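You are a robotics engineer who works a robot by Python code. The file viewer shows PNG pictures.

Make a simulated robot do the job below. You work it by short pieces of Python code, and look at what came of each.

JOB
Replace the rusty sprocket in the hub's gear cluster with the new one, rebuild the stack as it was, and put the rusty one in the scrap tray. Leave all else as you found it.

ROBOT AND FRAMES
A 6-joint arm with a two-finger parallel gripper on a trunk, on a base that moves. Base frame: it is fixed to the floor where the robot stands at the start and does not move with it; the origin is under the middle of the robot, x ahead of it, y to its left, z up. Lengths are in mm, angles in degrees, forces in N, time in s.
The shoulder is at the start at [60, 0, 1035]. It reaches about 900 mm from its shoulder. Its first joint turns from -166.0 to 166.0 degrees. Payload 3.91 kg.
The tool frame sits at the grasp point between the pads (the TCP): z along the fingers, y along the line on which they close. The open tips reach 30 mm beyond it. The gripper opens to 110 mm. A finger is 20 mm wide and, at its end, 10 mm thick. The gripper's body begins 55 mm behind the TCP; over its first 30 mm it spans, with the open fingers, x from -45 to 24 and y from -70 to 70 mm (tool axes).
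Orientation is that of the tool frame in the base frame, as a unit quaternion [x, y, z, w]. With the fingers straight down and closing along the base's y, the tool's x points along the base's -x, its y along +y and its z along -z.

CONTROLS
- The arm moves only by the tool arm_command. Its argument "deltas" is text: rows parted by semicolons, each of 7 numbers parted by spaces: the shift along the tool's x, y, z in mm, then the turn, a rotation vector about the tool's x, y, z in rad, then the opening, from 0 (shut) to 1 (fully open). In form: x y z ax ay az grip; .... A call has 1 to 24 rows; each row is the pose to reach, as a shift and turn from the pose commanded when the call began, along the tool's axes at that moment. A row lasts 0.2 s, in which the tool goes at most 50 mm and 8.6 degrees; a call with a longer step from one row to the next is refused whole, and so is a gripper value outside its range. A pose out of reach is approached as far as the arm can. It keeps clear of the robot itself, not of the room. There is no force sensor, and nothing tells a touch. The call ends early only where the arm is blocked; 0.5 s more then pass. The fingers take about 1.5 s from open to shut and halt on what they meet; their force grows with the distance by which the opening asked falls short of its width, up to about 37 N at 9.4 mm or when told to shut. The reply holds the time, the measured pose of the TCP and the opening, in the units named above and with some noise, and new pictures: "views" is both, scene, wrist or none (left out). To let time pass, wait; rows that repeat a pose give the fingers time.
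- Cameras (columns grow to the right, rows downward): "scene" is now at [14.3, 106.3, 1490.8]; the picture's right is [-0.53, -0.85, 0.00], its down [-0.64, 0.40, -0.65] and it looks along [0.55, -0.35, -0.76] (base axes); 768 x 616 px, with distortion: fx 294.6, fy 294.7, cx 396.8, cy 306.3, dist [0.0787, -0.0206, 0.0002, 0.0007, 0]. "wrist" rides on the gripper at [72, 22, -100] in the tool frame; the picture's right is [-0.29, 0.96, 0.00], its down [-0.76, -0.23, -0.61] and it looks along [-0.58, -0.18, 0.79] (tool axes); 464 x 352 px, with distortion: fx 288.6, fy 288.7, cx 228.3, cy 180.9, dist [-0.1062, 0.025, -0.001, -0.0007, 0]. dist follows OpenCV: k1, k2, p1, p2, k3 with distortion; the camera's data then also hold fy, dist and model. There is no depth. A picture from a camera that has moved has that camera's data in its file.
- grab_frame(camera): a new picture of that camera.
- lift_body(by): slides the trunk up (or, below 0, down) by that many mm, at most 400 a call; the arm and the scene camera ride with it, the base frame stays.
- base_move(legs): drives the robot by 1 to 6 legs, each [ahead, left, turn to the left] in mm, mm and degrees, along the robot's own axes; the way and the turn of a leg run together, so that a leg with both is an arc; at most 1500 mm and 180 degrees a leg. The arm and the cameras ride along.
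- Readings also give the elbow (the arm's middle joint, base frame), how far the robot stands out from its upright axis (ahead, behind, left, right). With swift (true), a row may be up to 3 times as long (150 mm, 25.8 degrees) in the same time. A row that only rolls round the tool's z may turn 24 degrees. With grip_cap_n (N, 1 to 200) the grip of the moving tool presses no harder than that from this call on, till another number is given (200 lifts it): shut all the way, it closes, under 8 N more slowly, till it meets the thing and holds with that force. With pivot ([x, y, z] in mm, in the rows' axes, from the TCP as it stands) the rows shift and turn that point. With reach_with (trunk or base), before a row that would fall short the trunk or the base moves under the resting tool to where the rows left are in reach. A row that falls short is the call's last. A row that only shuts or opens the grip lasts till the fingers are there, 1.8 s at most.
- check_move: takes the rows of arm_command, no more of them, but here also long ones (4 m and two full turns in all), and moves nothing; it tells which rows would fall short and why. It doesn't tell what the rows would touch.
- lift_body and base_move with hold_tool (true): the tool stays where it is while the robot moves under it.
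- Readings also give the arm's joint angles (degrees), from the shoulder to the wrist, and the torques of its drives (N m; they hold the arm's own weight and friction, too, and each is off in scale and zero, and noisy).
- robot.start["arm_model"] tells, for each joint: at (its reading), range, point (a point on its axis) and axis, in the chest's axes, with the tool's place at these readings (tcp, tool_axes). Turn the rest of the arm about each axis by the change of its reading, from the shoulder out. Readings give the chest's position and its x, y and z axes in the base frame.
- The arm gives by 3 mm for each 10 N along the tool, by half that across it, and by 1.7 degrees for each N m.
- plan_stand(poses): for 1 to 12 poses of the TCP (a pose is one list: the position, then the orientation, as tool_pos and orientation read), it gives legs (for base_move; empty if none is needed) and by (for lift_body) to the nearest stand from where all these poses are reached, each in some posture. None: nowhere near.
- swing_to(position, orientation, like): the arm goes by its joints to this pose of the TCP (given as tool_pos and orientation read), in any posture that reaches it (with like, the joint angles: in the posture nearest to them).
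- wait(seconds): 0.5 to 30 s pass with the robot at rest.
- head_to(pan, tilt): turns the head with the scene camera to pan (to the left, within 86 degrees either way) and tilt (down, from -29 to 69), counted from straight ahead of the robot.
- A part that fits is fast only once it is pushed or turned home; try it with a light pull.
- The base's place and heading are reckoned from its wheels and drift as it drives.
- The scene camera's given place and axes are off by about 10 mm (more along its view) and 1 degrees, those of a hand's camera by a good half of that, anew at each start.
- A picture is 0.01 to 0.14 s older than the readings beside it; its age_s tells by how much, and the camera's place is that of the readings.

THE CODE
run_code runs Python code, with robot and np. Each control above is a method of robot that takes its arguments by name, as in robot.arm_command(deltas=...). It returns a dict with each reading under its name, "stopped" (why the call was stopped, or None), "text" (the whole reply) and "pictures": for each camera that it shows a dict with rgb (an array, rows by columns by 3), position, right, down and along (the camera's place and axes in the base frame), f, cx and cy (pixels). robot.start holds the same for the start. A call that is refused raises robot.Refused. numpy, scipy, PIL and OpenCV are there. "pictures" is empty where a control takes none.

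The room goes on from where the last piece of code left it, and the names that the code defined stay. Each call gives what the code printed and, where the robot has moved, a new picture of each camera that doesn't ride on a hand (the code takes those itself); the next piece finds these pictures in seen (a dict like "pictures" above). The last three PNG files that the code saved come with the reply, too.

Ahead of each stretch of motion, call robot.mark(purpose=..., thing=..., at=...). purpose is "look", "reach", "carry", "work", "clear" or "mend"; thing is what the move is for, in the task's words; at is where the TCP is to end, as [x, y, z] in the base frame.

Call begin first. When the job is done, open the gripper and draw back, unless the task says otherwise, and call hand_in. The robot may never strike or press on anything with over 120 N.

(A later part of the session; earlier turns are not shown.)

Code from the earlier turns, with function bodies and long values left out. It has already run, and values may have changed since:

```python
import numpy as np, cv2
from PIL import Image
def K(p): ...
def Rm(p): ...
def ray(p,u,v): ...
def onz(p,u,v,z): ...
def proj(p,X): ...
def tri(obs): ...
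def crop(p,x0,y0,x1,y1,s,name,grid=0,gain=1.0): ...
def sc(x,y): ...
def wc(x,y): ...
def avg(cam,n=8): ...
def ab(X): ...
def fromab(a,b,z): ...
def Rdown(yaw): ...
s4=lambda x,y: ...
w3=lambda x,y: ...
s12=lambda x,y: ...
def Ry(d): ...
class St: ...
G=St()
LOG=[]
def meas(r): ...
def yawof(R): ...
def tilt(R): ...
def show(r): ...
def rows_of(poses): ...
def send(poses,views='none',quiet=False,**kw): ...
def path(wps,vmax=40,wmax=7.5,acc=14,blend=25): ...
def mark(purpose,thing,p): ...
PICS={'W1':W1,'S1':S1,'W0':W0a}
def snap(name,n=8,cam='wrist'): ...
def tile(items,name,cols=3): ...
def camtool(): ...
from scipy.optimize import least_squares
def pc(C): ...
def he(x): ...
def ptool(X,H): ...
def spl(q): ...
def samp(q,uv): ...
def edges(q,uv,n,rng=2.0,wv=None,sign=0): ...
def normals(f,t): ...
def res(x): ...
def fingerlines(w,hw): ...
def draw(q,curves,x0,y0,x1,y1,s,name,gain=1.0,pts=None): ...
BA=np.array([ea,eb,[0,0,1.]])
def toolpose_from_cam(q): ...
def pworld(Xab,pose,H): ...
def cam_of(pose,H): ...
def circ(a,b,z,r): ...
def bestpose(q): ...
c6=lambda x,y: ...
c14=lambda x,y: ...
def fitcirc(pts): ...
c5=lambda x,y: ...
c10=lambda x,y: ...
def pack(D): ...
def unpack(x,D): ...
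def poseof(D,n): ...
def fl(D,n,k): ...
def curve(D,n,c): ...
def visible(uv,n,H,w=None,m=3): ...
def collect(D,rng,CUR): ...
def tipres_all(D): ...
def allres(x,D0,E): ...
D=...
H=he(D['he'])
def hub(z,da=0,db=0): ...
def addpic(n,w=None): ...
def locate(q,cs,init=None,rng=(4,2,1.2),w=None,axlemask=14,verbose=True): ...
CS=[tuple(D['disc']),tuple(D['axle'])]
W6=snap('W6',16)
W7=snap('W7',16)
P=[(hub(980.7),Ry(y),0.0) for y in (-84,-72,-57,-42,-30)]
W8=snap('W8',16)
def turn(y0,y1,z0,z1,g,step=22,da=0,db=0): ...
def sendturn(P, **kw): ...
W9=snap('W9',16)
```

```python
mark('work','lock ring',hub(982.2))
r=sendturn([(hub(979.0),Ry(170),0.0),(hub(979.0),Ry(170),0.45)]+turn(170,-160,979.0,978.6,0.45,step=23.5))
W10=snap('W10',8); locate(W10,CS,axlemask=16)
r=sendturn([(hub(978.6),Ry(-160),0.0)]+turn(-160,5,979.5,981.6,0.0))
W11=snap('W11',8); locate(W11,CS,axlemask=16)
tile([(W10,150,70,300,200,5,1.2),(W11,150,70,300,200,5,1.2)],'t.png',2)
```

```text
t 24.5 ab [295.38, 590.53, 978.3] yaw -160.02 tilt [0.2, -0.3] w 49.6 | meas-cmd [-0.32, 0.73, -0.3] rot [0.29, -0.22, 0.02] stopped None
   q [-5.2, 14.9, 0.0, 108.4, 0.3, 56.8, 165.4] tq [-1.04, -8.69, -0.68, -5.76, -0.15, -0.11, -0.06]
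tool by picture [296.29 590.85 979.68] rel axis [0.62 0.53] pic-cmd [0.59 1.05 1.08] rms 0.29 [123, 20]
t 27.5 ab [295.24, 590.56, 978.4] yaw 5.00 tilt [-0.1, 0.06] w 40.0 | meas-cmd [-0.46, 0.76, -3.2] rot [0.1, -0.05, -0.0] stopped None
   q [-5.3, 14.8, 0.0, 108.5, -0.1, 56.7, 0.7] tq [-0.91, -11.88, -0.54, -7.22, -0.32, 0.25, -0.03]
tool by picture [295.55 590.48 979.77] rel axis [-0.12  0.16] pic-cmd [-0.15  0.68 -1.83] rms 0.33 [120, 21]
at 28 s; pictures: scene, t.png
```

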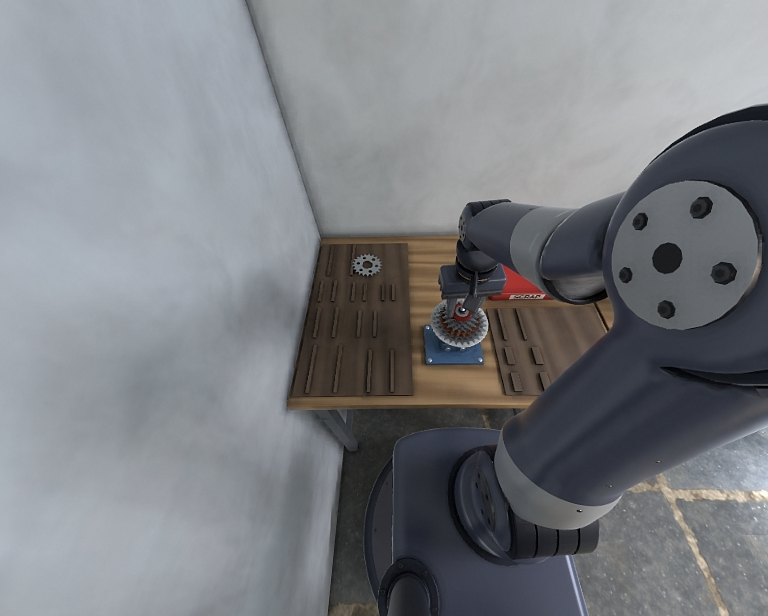

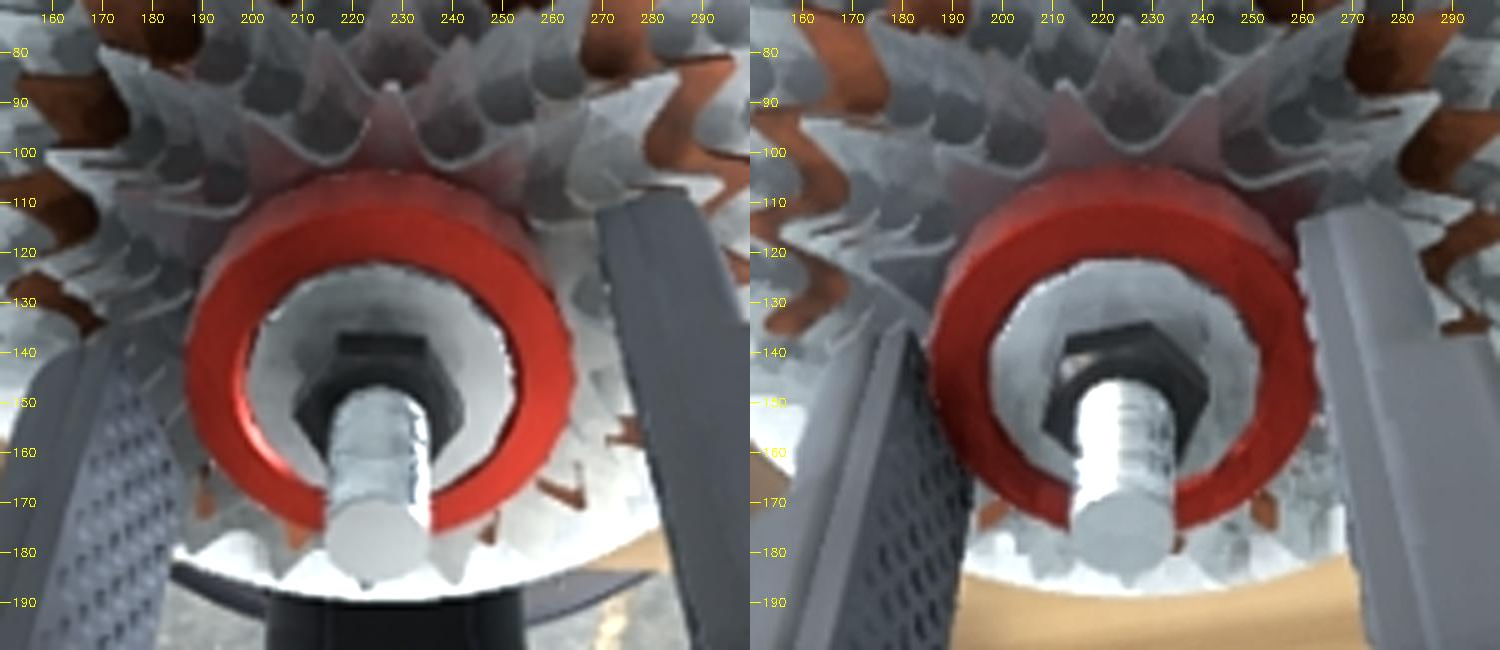

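```python
def fitring(q,z0,r0,pose=None,wv=None,sign=0,free=(0,),rng=(2,1.2),mask=16,sector=None,ax=None,w=None,verbose=False):
    pose=pose or q['loc']; x=np.array([z0,r0,0,0.]); ax=D['ax'] if ax is None else ax
    for rg in rng:
        t=np.linspace(0,2*np.pi,90,endpoint=False)
        fn=lambda t,x=x:pworld(circ(ax[0]+x[2],ax[1]+x[3],x[0],x[1])(t),pose,H); uv=fn(t); nn=normals(fn,t)
        e,g=edges(q,uv,nn,rg,wv,sign); ok=(g>8)&visible(uv,None,H,w or q['width'])
        if mask:
            a0=pworld([[*D['ax'],D['ring'][0]],[*D['ax'],D['axle'][0]]],pose,H); d=a0[1]-a0[0]; s=np.clip((uv-a0[0])@d/(d@d),0,1)
            ok&=np.linalg.norm(uv-a0[0]-s[:,None]*d,axis=1)>mask
        if sector is not None: ok&=sector(uv)
        def rs(y):
            xx=x.copy(); xx[list(free)]=y; return ((fn(t[ok],xx)-e[ok])*nn[ok]).sum(1)/.4
        f=least_squares(rs,x[list(free)],loss='soft_l1'); x=x.copy(); x[list(free)]=f.x
    return x,round(f.fun.std()*.4,2),int(ok.sum())
for n in ('W4','W5','W6','W7','W8','W9','W10','W11'):
    q=PICS[n]; print(n,round(yawof(q['loc'][1])),ab(q['loc'][0])[2].round(2),fitring(q,956,19.9,wv=(1,-.5,-.5),free=(0,1)),fitring(q,956,14.2,wv=(1,-.5,-.5),free=(0,1)))
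tile([(PICS[n],190,110,260,185,7,1.3) for n in ('W7','W8','W9','W10','W11')],'t.png',3)
```

```text
W4 -90 998.86 (array([955.112,  20.033,   0.   ,   0.   ]), np.float64(0.3), 75) (array([955.67 ,  14.425,   0.   ,   0.   ]), np.float64(0.34), 69)
W5 -90 978.55 (array([955.33 ,  19.976,   0.   ,   0.   ]), np.float64(0.41), 75) (array([955.557,  14.421,   0.   ,   0.   ]), np.float64(0.48), 72)
W6 -90 979.21 (array([955.093,  20.004,   0.   ,   0.   ]), np.float64(0.52), 45) (array([955.57 ,  14.491,   0.   ,   0.   ]), np.float64(0.56), 71)
W7 -90 979.22 (array([955.176,  19.993,   0.   ,   0.   ]), np.float64(0.5), 45) (array([955.634,  14.47 ,   0.   ,   0.   ]), np.float64(0.58), 72)
W8 -30 979.38 (array([954.988,  20.177,   0.   ,   0.   ]), np.float64(0.37), 39) (array([955.361,  14.103,   0.   ,   0.   ]), np.float64(0.52), 69)
W9 170 979.82 (array([955.446,  20.136,   0.   ,   0.   ]), np.float64(0.51), 37) (array([955.95 ,  14.156,   0.   ,   0.   ]), np.float64(0.46), 67)
W10 -160 979.68 (array([955.739,  20.068,   0.   ,   0.   ]), np.float64(0.6), 73) (array([955.974,  14.17 ,   0.   ,   0.   ]), np.float64(0.31), 71)
W11 5 979.77 (array([955.781,  20.187,   0.   ,   0.   ]), np.float64(0.44), 42) (array([956.021,  14.061,   0.   ,   0.   ]), np.float64(0.47), 72)
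at 28 s; pictures: t.png
```

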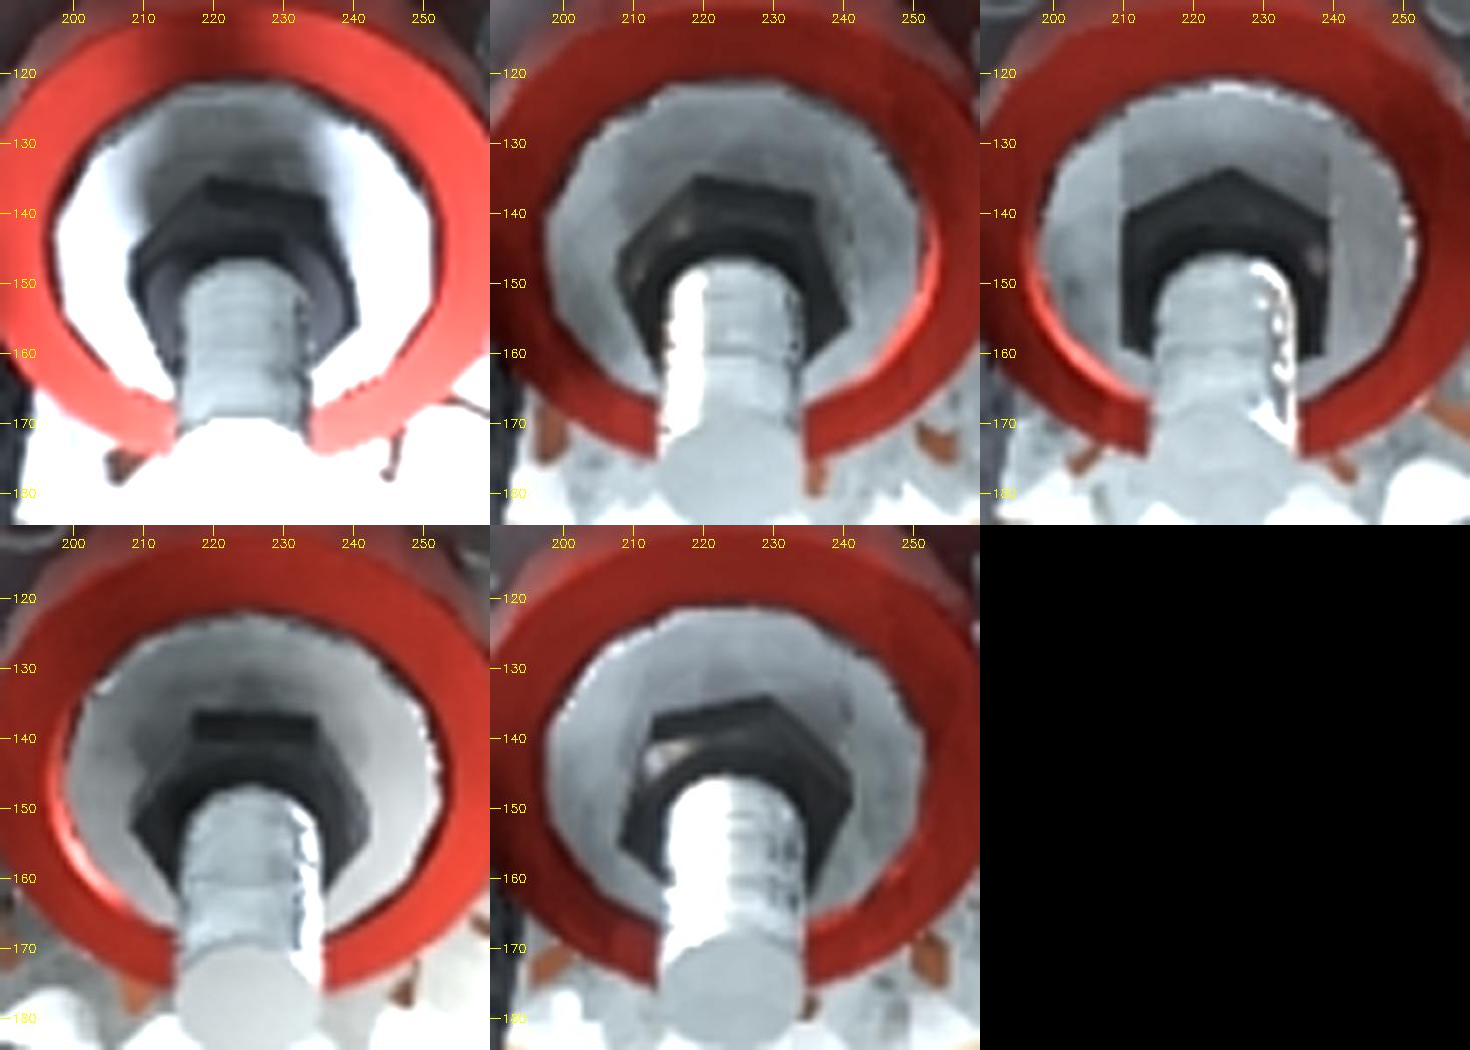

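```python
mark('work','lock ring',hub(982.0))
r=sendturn(turn(5,170,981.6,982.0,0.0))
W12=snap('W12',8); locate(W12,CS,axlemask=16); q=W12; print(fitring(q,956,19.9,wv=(1,-.5,-.5),free=(0,1)),fitring(q,956,14.2,wv=(1,-.5,-.5),free=(0,1)))
tile([(PICS[n],180,100,270,185,7,1.3) for n in ('W9','W12')],'t.png',2)
```

```text
t 29.9 ab [295.16, 589.79, 978.9] yaw 170.37 tilt [0.21, -0.09] w 40.0 | meas-cmd [-0.54, -0.01, -3.1] rot [0.19, -0.13, -0.37] stopped None
   q [-5.2, 14.7, 0.0, 108.5, 0.2, 56.8, -164.9] tq [-0.1, -11.62, -0.57, -8.77, -0.59, -0.45, -0.1]
tool by picture [295.87 590.27 980.22] rel axis [ 0.2  -0.06] pic-cmd [ 0.17  0.47 -1.78] rms 0.3 [119, 18]
(array([956.306,  20.179,   0.   ,   0.   ]), np.float64(0.36), 35) (array([956.419,  14.007,   0.   ,   0.   ]), np.float64(0.43), 69)
at 30 s; pictures: scene, t.png
```

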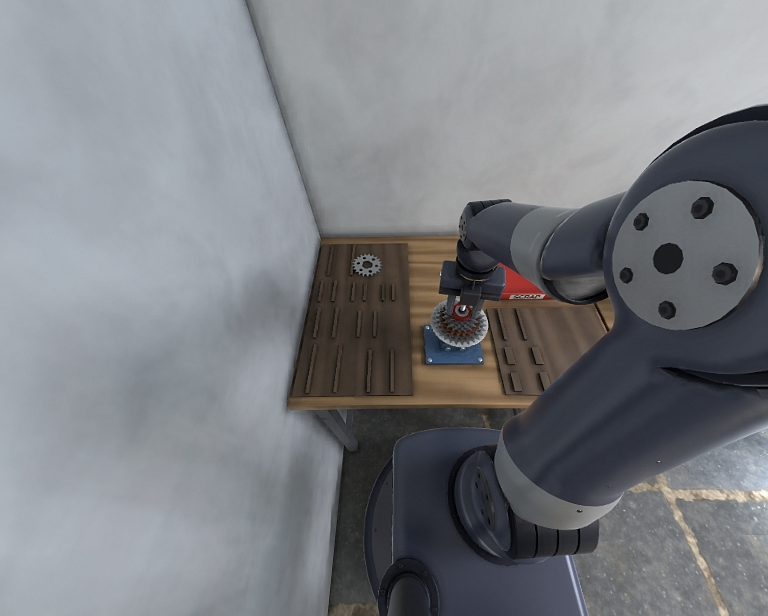

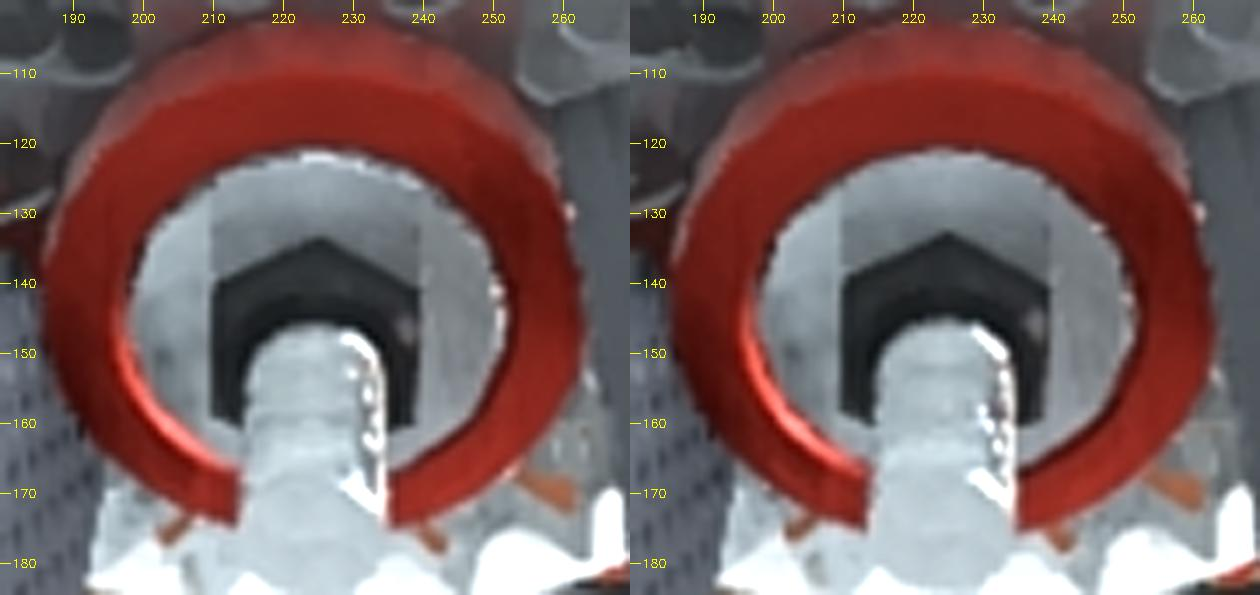

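```python
mark('work','lock ring',hub(982.6))
r=sendturn([(hub(979.4),Ry(170),0.0),(hub(979.4),Ry(170),0.45)]+turn(170,-160,979.4,979.4,0.45,step=23.5)+[(hub(979.4),Ry(-160),0.0)])
print(r['tool_pos'])
r=sendturn(turn(-160,0,980.5,982.6,0.0))
W13=snap('W13',8); locate(W13,CS,axlemask=16); q=W13; print(fitring(q,957,19.9,wv=(1,-.5,-.5),free=(0,1)),fitring(q,957,14.2,wv=(1,-.5,-.5),free=(0,1)))
tile([(PICS[n],180,100,270,185,7,1.3) for n in ('W11','W13')],'t.png',2)
```

```text
t 34.9 ab [294.99, 589.68, 978.8] yaw -160.28 tilt [0.18, -0.14] w 40.0 | meas-cmd [-0.71, -0.12, -0.6] rot [0.22, -0.07, 0.28] stopped None
   q [-5.2, 14.8, 0.0, 108.5, 0.2, 56.9, 165.6] tq [-1.37, -8.66, -0.38, -5.69, 0.12, -0.4, -0.07]
[570.3, -330.9, 978.8]
t 37.1 ab [296.11, 591.97, 980.5] yaw 0.14 tilt [-0.2, 0.11] w 40.0 | meas-cmd [0.41, 2.17, -2.1] rot [0.2, -0.11, -0.14] stopped None
   q [-5.5, 14.7, 0.0, 108.5, -0.2, 56.7, 5.8] tq [-1.39, -12.0, -0.66, -7.26, 0.25, 0.17, -0.06]
tool by picture [295.59 590.6  980.63] rel axis [-0.08  0.28] pic-cmd [-0.11  0.8  -1.97] rms 0.3 [121, 22]
(array([956.674,  20.225,   0.   ,   0.   ]), np.float64(0.43), 36) (array([956.639,  13.932,   0.   ,   0.   ]), np.float64(0.41), 71)
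at 37 s; pictures: scene, t.png
```

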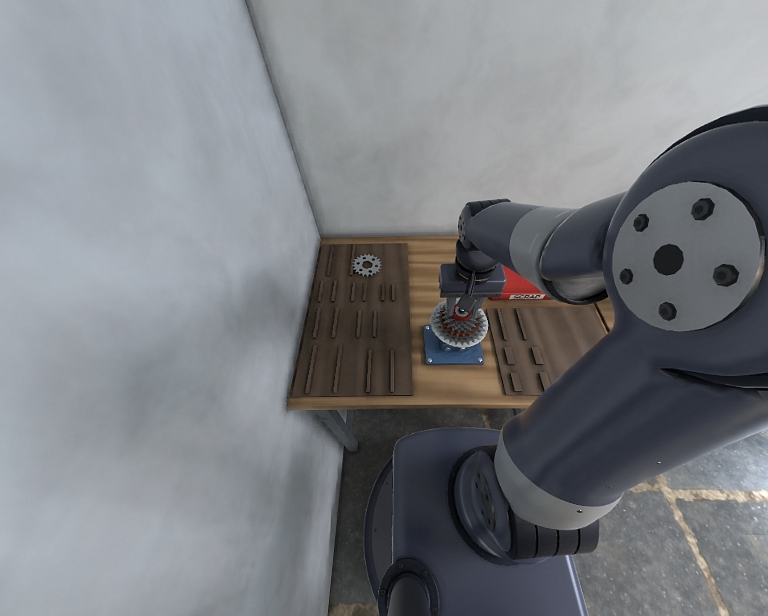

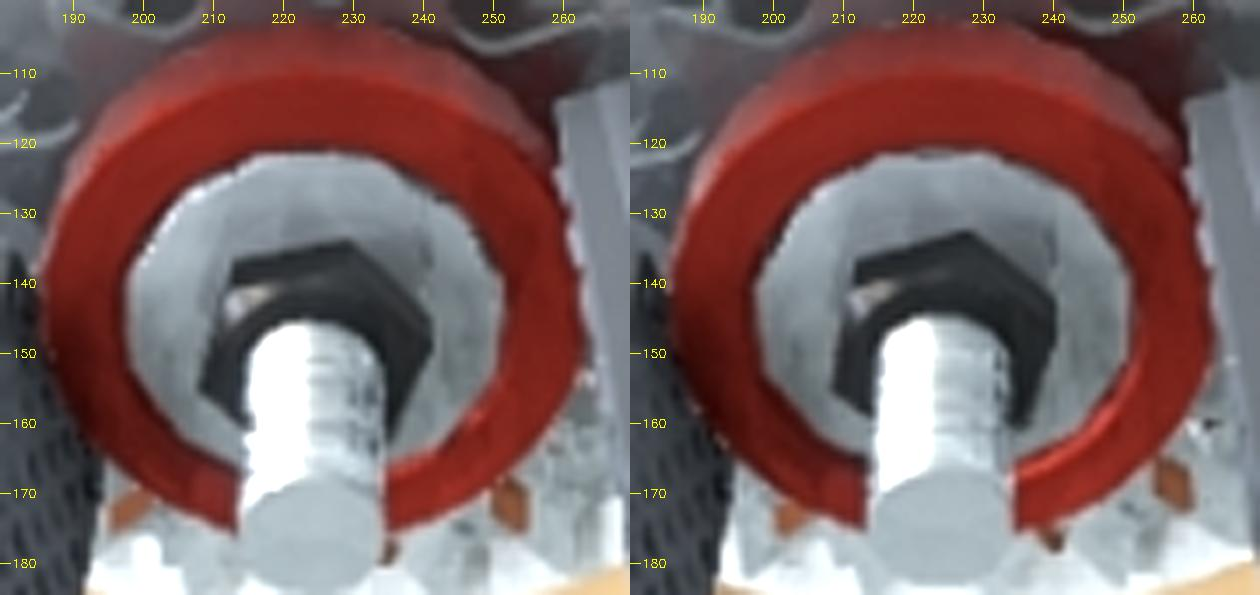

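```python
TURNED=750
def check(name):
    q=snap(name,6); pos=locate(q,CS,axlemask=16); rr=fitring(q,pos[2]-23.9,20.1,wv=(1,-.5,-.5),free=(0,1)); print('turned',TURNED,'ring',rr[0][:2]); return pos[2]-G.p[2]>-0.3
mark('work','lock ring',hub(983.1))
r=sendturn(turn(0,170,982.6,983.1,0.0)); TURNED+=170
free=check('W14')
if not free:
    mark('work','lock ring',hub(983.6))
    r=sendturn([(hub(980.3),Ry(170),0.0),(hub(980.3),Ry(170),0.45)]+turn(170,-160,980.3,980.3,0.45,step=23.5)+[(hub(980.3),Ry(-160),0.0)])
    r=sendturn(turn(-160,0,981.4,983.6,0.0)); TURNED+=160
    free=check('W15')
print(free)
q=list(PICS.values())[-1]; crop(q,150,70,300,200,7,'t.png',10,1.3)
```

```text
t 39.2 ab [295.44, 590.09, 980.6] yaw 170.21 tilt [0.22, -0.35] w 40.0 | meas-cmd [-0.26, 0.29, -2.5] rot [0.16, -0.38, -0.21] stopped None
   q [-5.1, 14.7, 0.0, 108.4, 0.3, 57.1, -165.0] tq [-0.08, -11.84, -0.55, -8.63, -0.43, -0.54, -0.04]
tool by picture [295.94 590.28 981.02] rel axis [ 0.27 -0.04] pic-cmd [ 0.24  0.48 -2.08] rms 0.28 [119, 14]
turned 920 ring [956.994  20.241]
t 43.9 ab [295.41, 590.67, 981.0] yaw -160.02 tilt [0.11, -0.23] w 40.0 | meas-cmd [-0.29, 0.87, 0.7] rot [0.18, -0.18, 0.02] stopped None
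   q [-5.1, 14.8, 0.0, 108.2, 0.2, 57.2, 165.4] tq [-0.48, -9.36, -0.39, -5.44, -0.49, -0.38, 0.04]
t 46.2 ab [295.59, 592.22, 983.2] yaw -0.02 tilt [-0.21, -0.15] w 40.0 | meas-cmd [-0.11, 2.42, -0.4] rot [0.21, 0.15, 0.02] stopped None
   q [-5.4, 14.6, 0.0, 108.3, -0.1, 57.3, 5.6] tq [-0.32, -11.92, -0.73, -8.83, -0.46, -0.42, -0.07]
tool by picture [295.58 590.16 981.96] rel axis [-0.09 -0.16] pic-cmd [-0.12  0.36 -1.64] rms 0.31 [122, 20]
turned 1080 ring [957.64   20.188]
False
at 46 s; pictures: scene, t.png
```

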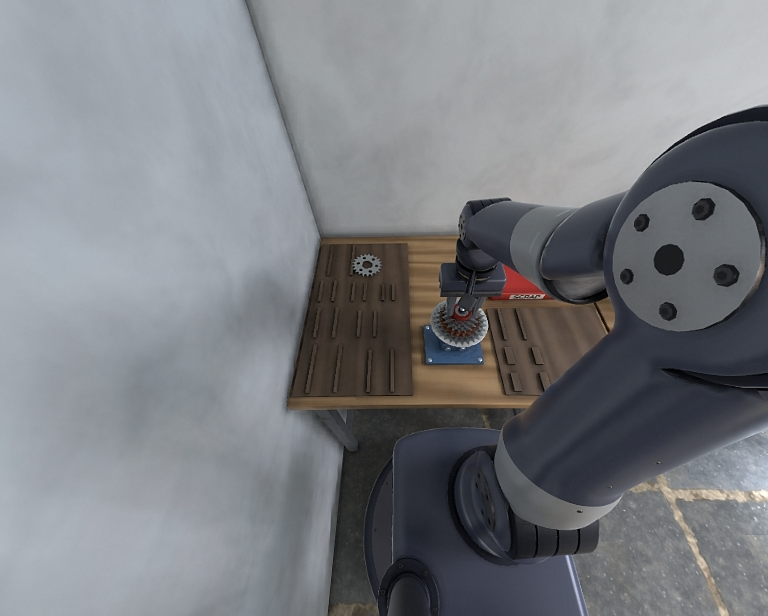

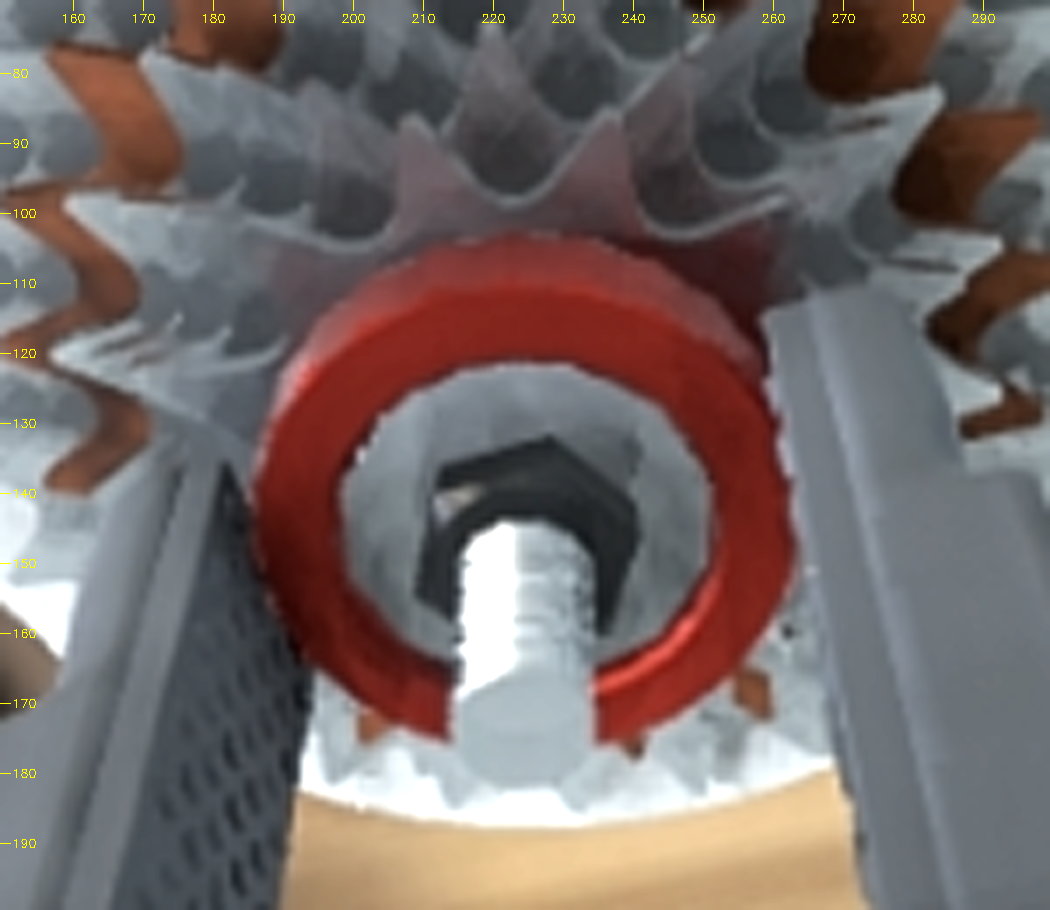

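```python
def zrest(): return 978.0+TURNED/360*0.9   # commanded height at which the fingers carry no load
def stroke_checks(maxn):
    global TURNED
    for i in range(maxn):
        y=round(yawof(G.R))
        if y==0:
            z1=zrest()+3.3; mark('work','lock ring',hub(z1))
            r=sendturn(turn(0,170,G.p[2],z1,0.0)); TURNED+=170
        else:
            z=zrest(); mark('work','lock ring',hub(z+3.3))
            r=sendturn([(hub(z),Ry(170),0.0),(hub(z),Ry(170),0.45)]+turn(170,-160,z,z,0.45,step=23.5)+[(hub(z),Ry(-160),0.0)])
            r=sendturn(turn(-160,0,z+1,z+3.3,0.0)); TURNED+=160
        if r['stopped'] or check('U%d'%TURNED): return True
    return False
free=stroke_checks(4); print(free)
q=list(PICS.values())[-1]; crop(q,150,70,300,200,7,'t.png',10,1.3)
```

```text
t 48.3 ab [295.51, 592.17, 983.7] yaw 170.11 tilt [-0.05, -0.11] w 40.0 | meas-cmd [-0.19, 2.37, -0.3] rot [-0.06, -0.1, -0.11] stopped None
   q [-5.3, 14.6, 0.0, 108.2, 0.1, 57.3, -164.6] tq [-0.99, -11.88, -0.89, -8.86, 0.03, -0.6, -0.08]
tool by picture [295.91 590.69 982.41] rel axis [0.24 0.37] pic-cmd [ 0.21  0.89 -1.59] rms 0.3 [121, 18]
turned 1250 ring [958.124  20.168]
t 53.3 ab [295.45, 592.25, 983.5] yaw -160.13 tilt [0.11, -0.23] w 39.9 | meas-cmd [-0.25, 2.45, 2.38] rot [0.18, -0.18, 0.13] stopped None
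   q [-5.3, 14.7, 0.0, 108.1, 0.2, 57.4, 165.6] tq [-1.13, -8.99, -0.56, -5.84, 0.19, -0.45, 0.03]
t 55.5 ab [296.31, 591.5, 982.6] yaw 0.14 tilt [-0.16, -0.3] w 39.9 | meas-cmd [0.61, 1.7, -1.82] rot [0.16, 0.3, -0.14] stopped None
   q [-5.5, 14.6, 0.0, 108.2, -0.2, 57.5, 5.8] tq [-1.23, -11.75, -0.8, -8.31, 0.13, -0.45, -0.03]
tool by picture [295.51 590.24 982.7 ] rel axis [-0.16 -0.09] pic-cmd [-0.19  0.44 -1.73] rms 0.31 [122, 21]
turned 1410 ring [958.686  20.189]
t 57.7 ab [294.75, 590.95, 985.1] yaw 169.96 tilt [-0.24, -0.27] w 39.9 | meas-cmd [-0.95, 1.15, 0.28] rot [-0.28, -0.22, 0.04] stopped None
   q [-5.4, 14.2, 0.0, 108.0, -0.3, 58.0, -164.1] tq [-0.18, -9.39, -0.69, -5.52, -0.07, -0.21, 0.02]
tool by picture [295.73 590.38 985.81] rel axis [0.06 0.06] pic-cmd [0.03 0.58 0.98] rms 0.27 [123, 13]
turned 1580 ring [962.319  20.147]
True
at 58 s; pictures: scene, t.png
```

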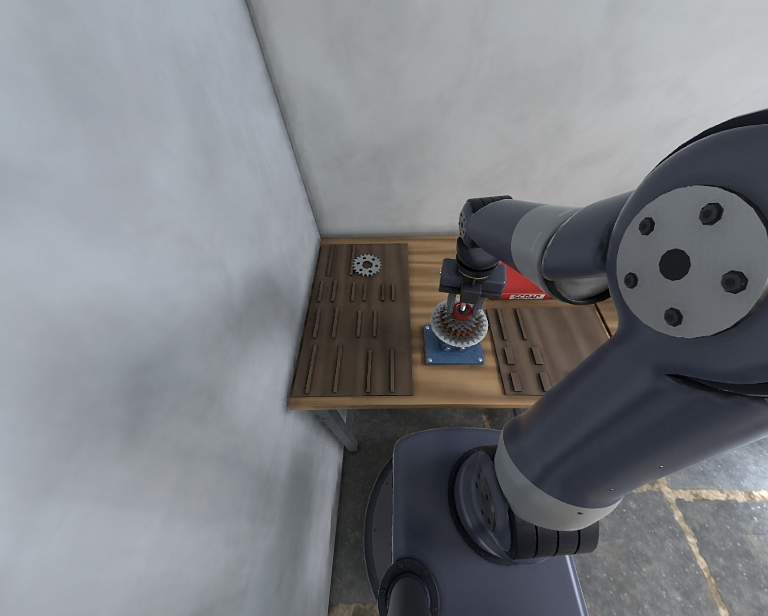

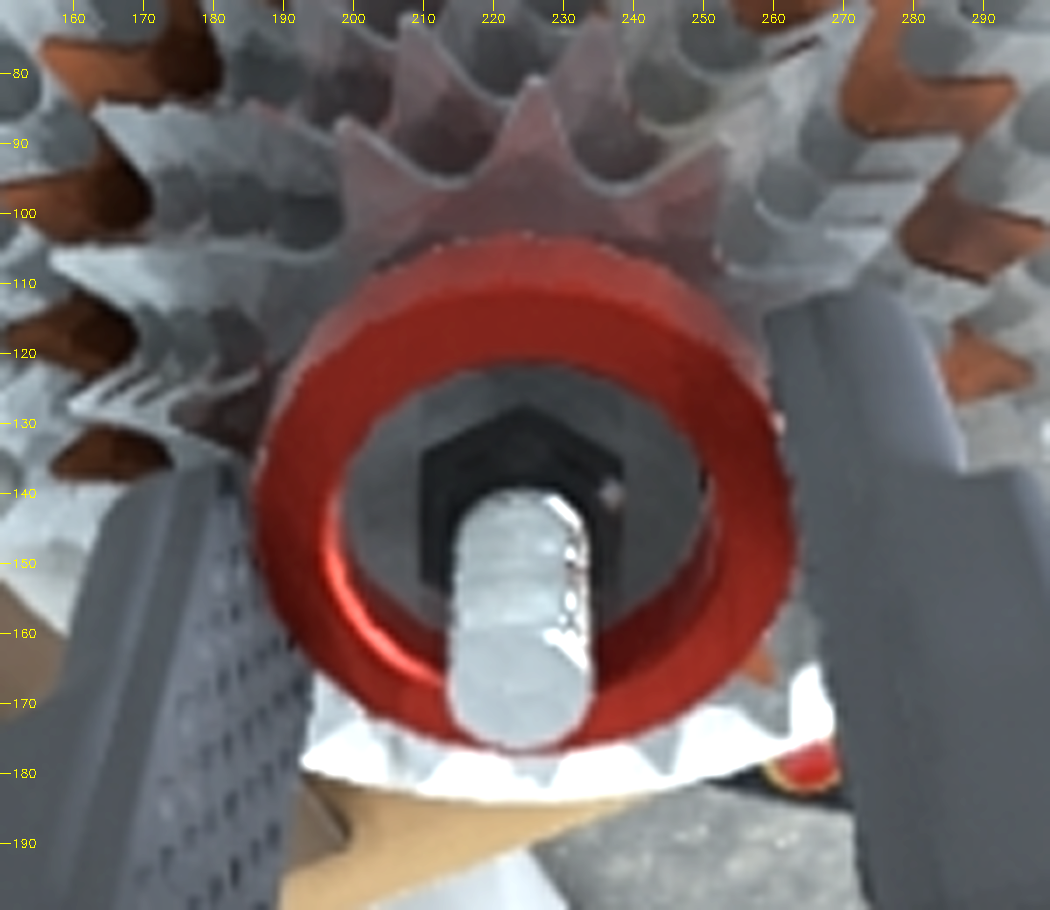

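```python
for n in ('W1','W2','W3','W4'): PICS[n]['pose']=poseof(D,n)
def topview(q,pose,z,a0,a1,b0,b1,s=3,gain=1.3,grid=20):
    A,B=np.meshgrid(a1-(np.arange(int((a1-a0)*s))+.5)/s,b1-(np.arange(int((b1-b0)*s))+.5)/s)
    X=np.c_[A.ravel(),B.ravel(),np.full(A.size,z)]
    C=(pose[1].inv().apply(X@BA-pose[0])-H[0])@H[1].T
    uv=pc(C); uv[(C[:,2]<1)|(np.hypot(C[:,0],C[:,1])>1.3*C[:,2])]=-10
    m=uv.reshape(*A.shape,2).astype(np.float32)
    im=cv2.remap(q['rgb'],m[...,0],m[...,1],cv2.INTER_CUBIC); im=np.ascontiguousarray(np.clip(im*float(gain),0,255).astype(np.uint8))
    if grid:
        for a in range(int(np.ceil(a0/grid))*grid,int(a1),grid):
            x=int((a1-a)*s); cv2.line(im,(x,0),(x,8),(255,255,0),1); cv2.putText(im,str(a),(x-12,20),0,0.4,(255,255,0),1)
        for b in range(int(np.ceil(b0/grid))*grid,int(b1),grid):
            y=int((b1-b)*s); cv2.line(im,(0,y),(8,y),(255,255,0),1); cv2.putText(im,str(b),(10,y+4),0,0.4,(255,255,0),1)
    return im
ims=[topview(PICS[n],PICS[n]['pose'],813,60,220,450,710,3) for n in ('W1','W2','W3')]
Image.fromarray(np.hstack(ims)).save('t.png')
ims=[topview(PICS[n],PICS[n]['pose'],813,380,620,480,960,2.2,1.6) for n in ('W2','W3')]
Image.fromarray(np.hstack(ims)).save('t2.png')
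```

```text
at 58 s; pictures: t.png, t2.png
```

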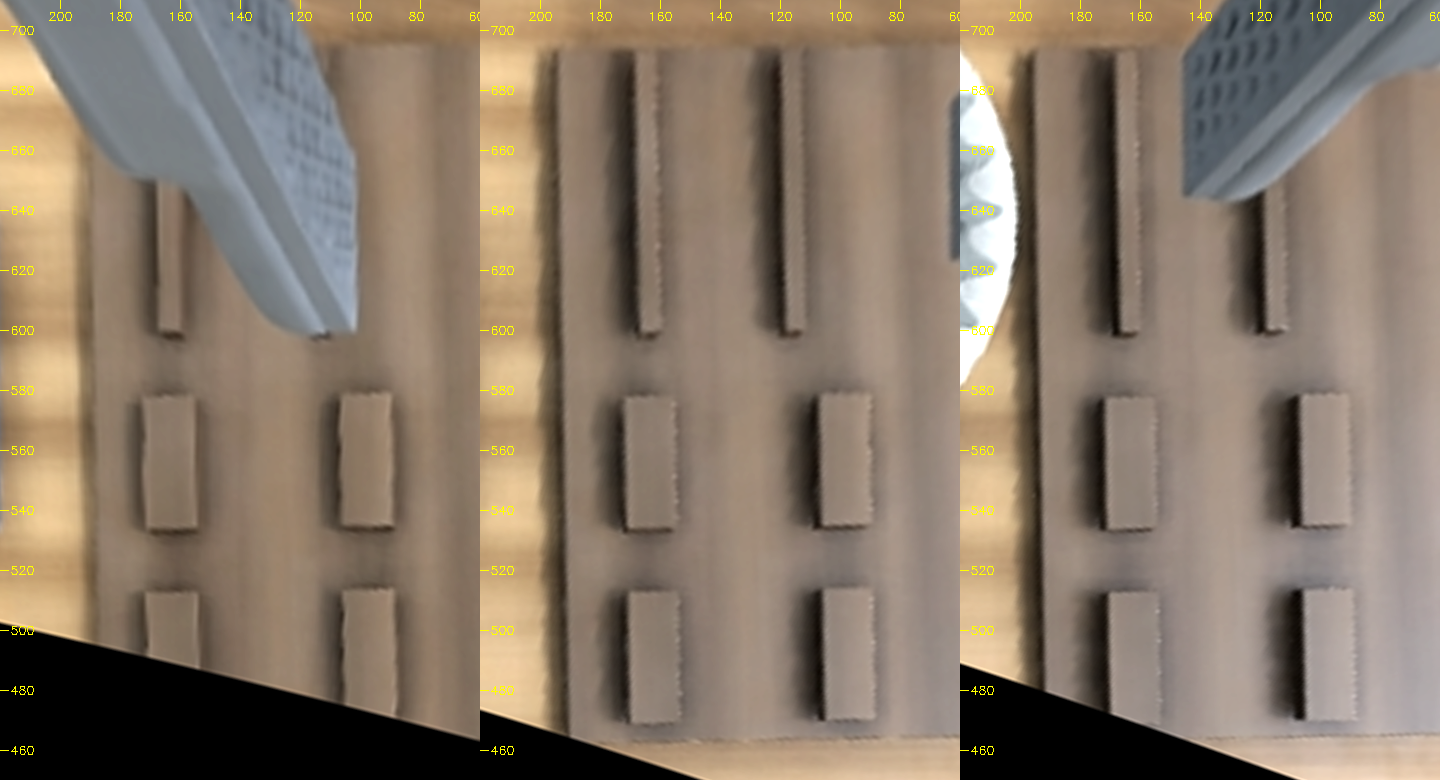

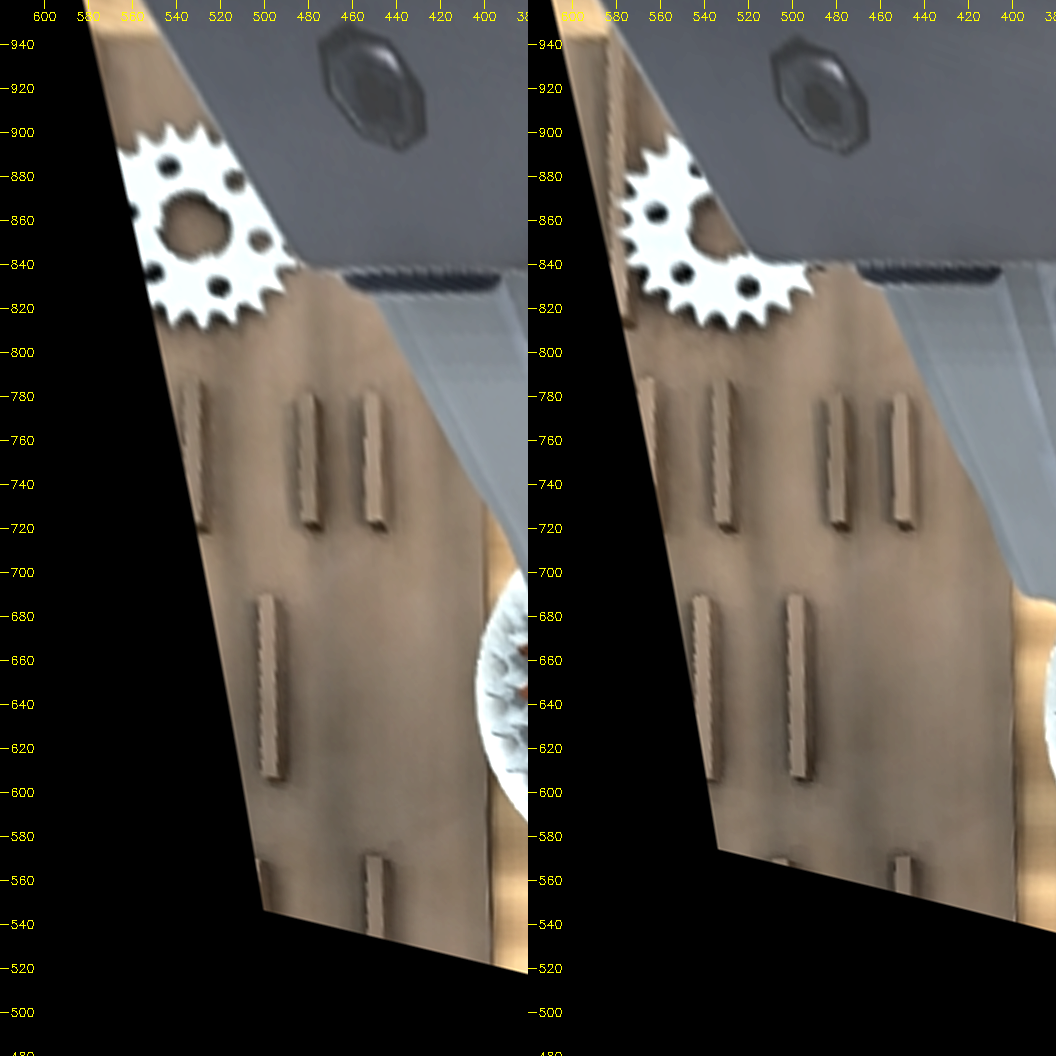

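```python
RINGAT=np.array([162.0,490.3])
tg=fromab(*RINGAT,862)
P=path([(hub(1030),Ry(170),0.0,22),(fromab(200,519,1030),Ry(130),0.0),(fromab(*RINGAT,930),Ry(98),0.0),(tg,Ry(90),0.0)],blend=14,wmax=8.0)
for p,R,g in P: print(ab(p).round(0),round(yawof(R)),end='; ')
print(robot.check_move(deltas=rows_of(P))['text'])
mark('carry','lock ring',fromab(*RINGAT,846))
r=send(P)
R1=snap('R1',12); R1['pose']=bestpose(R1)
crop(R1,0,0,464,290,3,'w.png',20,1.2)
Image.fromarray(topview(R1,R1['pose'],813,90,230,420,600,5)).save('t.png')
```

```text
[296. 590. 996.] 170; [ 296.  590. 1017.] 170; [ 291.  586. 1030.] 168; [ 275.  574. 1030.] 161; [ 256.  560. 1030.] 153; [ 237.  547. 1030.] 146; [ 218.  533. 1030.] 138; [ 201.  519. 1028.] 130; [ 191.  512. 1005.] 122; [181. 505. 980.] 114; [172. 498. 956.] 106; [163. 491. 930.] 98; [162. 490. 896.] 94; [162. 490. 872.] 91; [162. 490. 862.] 90; every row is in reach
t 61.3 ab [161.46, 490.6, 862.0] yaw 90.05 tilt [-0.03, 0.11] w 39.9 | meas-cmd [-0.54, 0.3, 0.0] rot [0.11, 0.03, -0.05] stopped None
   q [24.5, 24.0, 0.0, 128.7, 0.1, 27.1, -114.4] tq [-1.12, -8.77, -0.74, -2.5, -0.17, -0.21, -0.01]
at 61 s; pictures: scene, w.png, t.png
```

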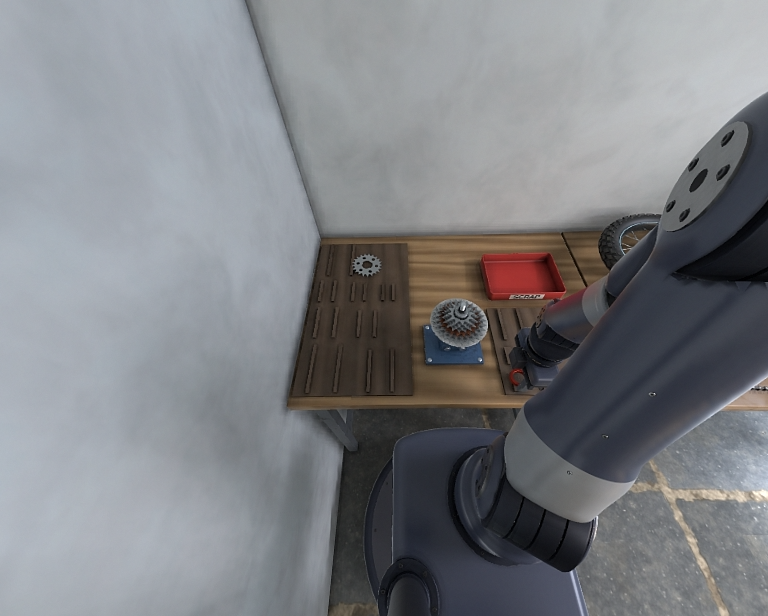

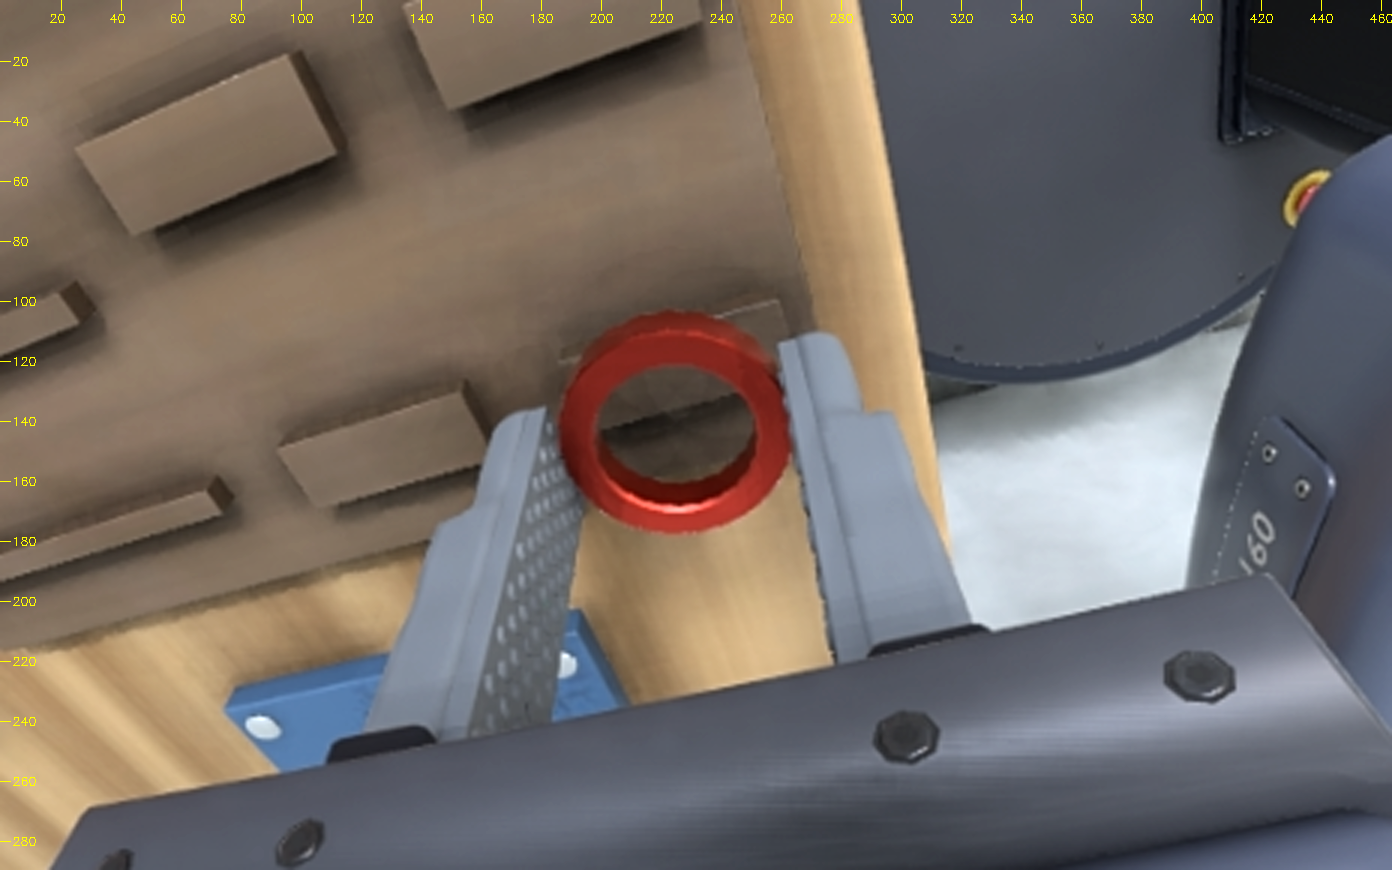

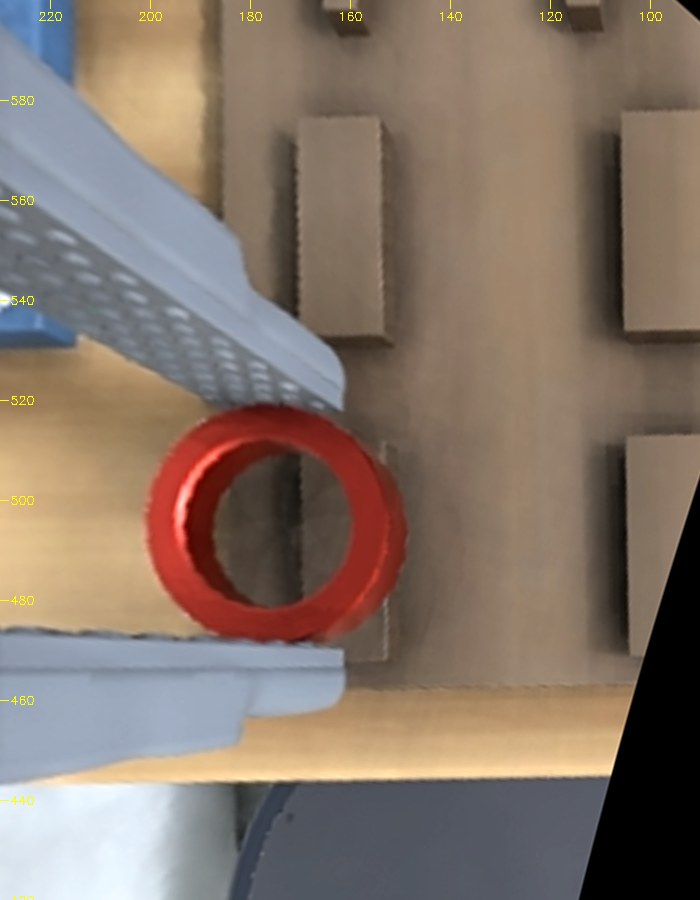

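```python
print(ab(R1['pose'][0]))
tg=fromab(*RINGAT,844.8)
r=send(path([(tg,Ry(90),0.0)],vmax=10))
R2=snap('R2',8); R2['pose']=bestpose(R2); print(ab(R2['pose'][0]))
def rect(a0,a1,b0,b1,z,ang=0):
    c=np.array([(a0+a1)/2,(b0+b1)/2]); P=np.array([[a0,b0],[a1,b0],[a1,b1],[a0,b1],[a0,b0]])-c
    t=np.radians(ang); P=P@np.array([[np.cos(t),np.sin(t)],[-np.sin(t),np.cos(t)]])+c
    return lambda s:np.c_[np.interp(s,np.arange(5),P[:,0]),np.interp(s,np.arange(5),P[:,1]),z+0*s]
BLK=[(163.2,556.0),(98.2,556.8),(162.4,491.0),(97.4,491.8)]
ss=np.concatenate([k+np.linspace(.12,.88,12) for k in range(4)])
def locate_blocks(q,ids=(0,1,2,3),rng=(4,2,1.5),extra=None):
    p,R=bestpose(q); x=np.zeros(3)
    for rg in rng:
        E=[]
        for i in ids:
            a,b=BLK[i]; rc=rect(a-8.5,a+8.5,b-22,b+22,813,-0.75)
            fn=lambda t:pworld(rc(t),(p+x@BA,R),H); uv=fn(ss); nn=normals(fn,ss); e,g=edges(q,uv,nn,rg); ok=(g>5)&visible(uv,None,H,q['width'])
            E.append((rc,ss[ok],e[ok],nn[ok]))
        f=least_squares(lambda x:np.concatenate([((pworld(rc(t),(p+x@BA,R),H)-e)*nn).sum(1)/.4 for rc,t,e,nn in E if len(t)]),x,loss='soft_l1'); x=f.x
    pos=ab(p)+x; q['loc']=(p+x@BA,R); print('tool by blocks',pos.round(2),'pic-cmd',(pos-ab(q['cmd'][0])).round(2),round(f.fun.std()*.4,2)); return pos
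locate_blocks(R1,(0,1,3)); locate_blocks(R2,(0,1,3))
crop(R2,0,0,464,290,3,'w.png',20,1.2)
```

```text
[161.424 490.408 862.397]
t 62.2 ab [160.73, 489.88, 846.5] yaw 90.05 tilt [-0.03, 0.11] w 39.9 | meas-cmd [-1.27, -0.42, 1.7] rot [0.11, 0.03, -0.05] stopped None
   q [24.5, 27.6, 0.0, 129.1, 0.2, 23.2, -114.5] tq [-0.65, -10.13, -0.7, -1.96, -0.16, -0.11, 0.01]
[161.315 489.71  846.26 ]
tool by blocks [162.48 491.12 862.88] pic-cmd [0.48 0.82 0.88] 0.27
tool by blocks [162.8  490.22 846.67] pic-cmd [ 0.8  -0.08  1.87] 0.34
at 62 s; pictures: scene, w.png
```

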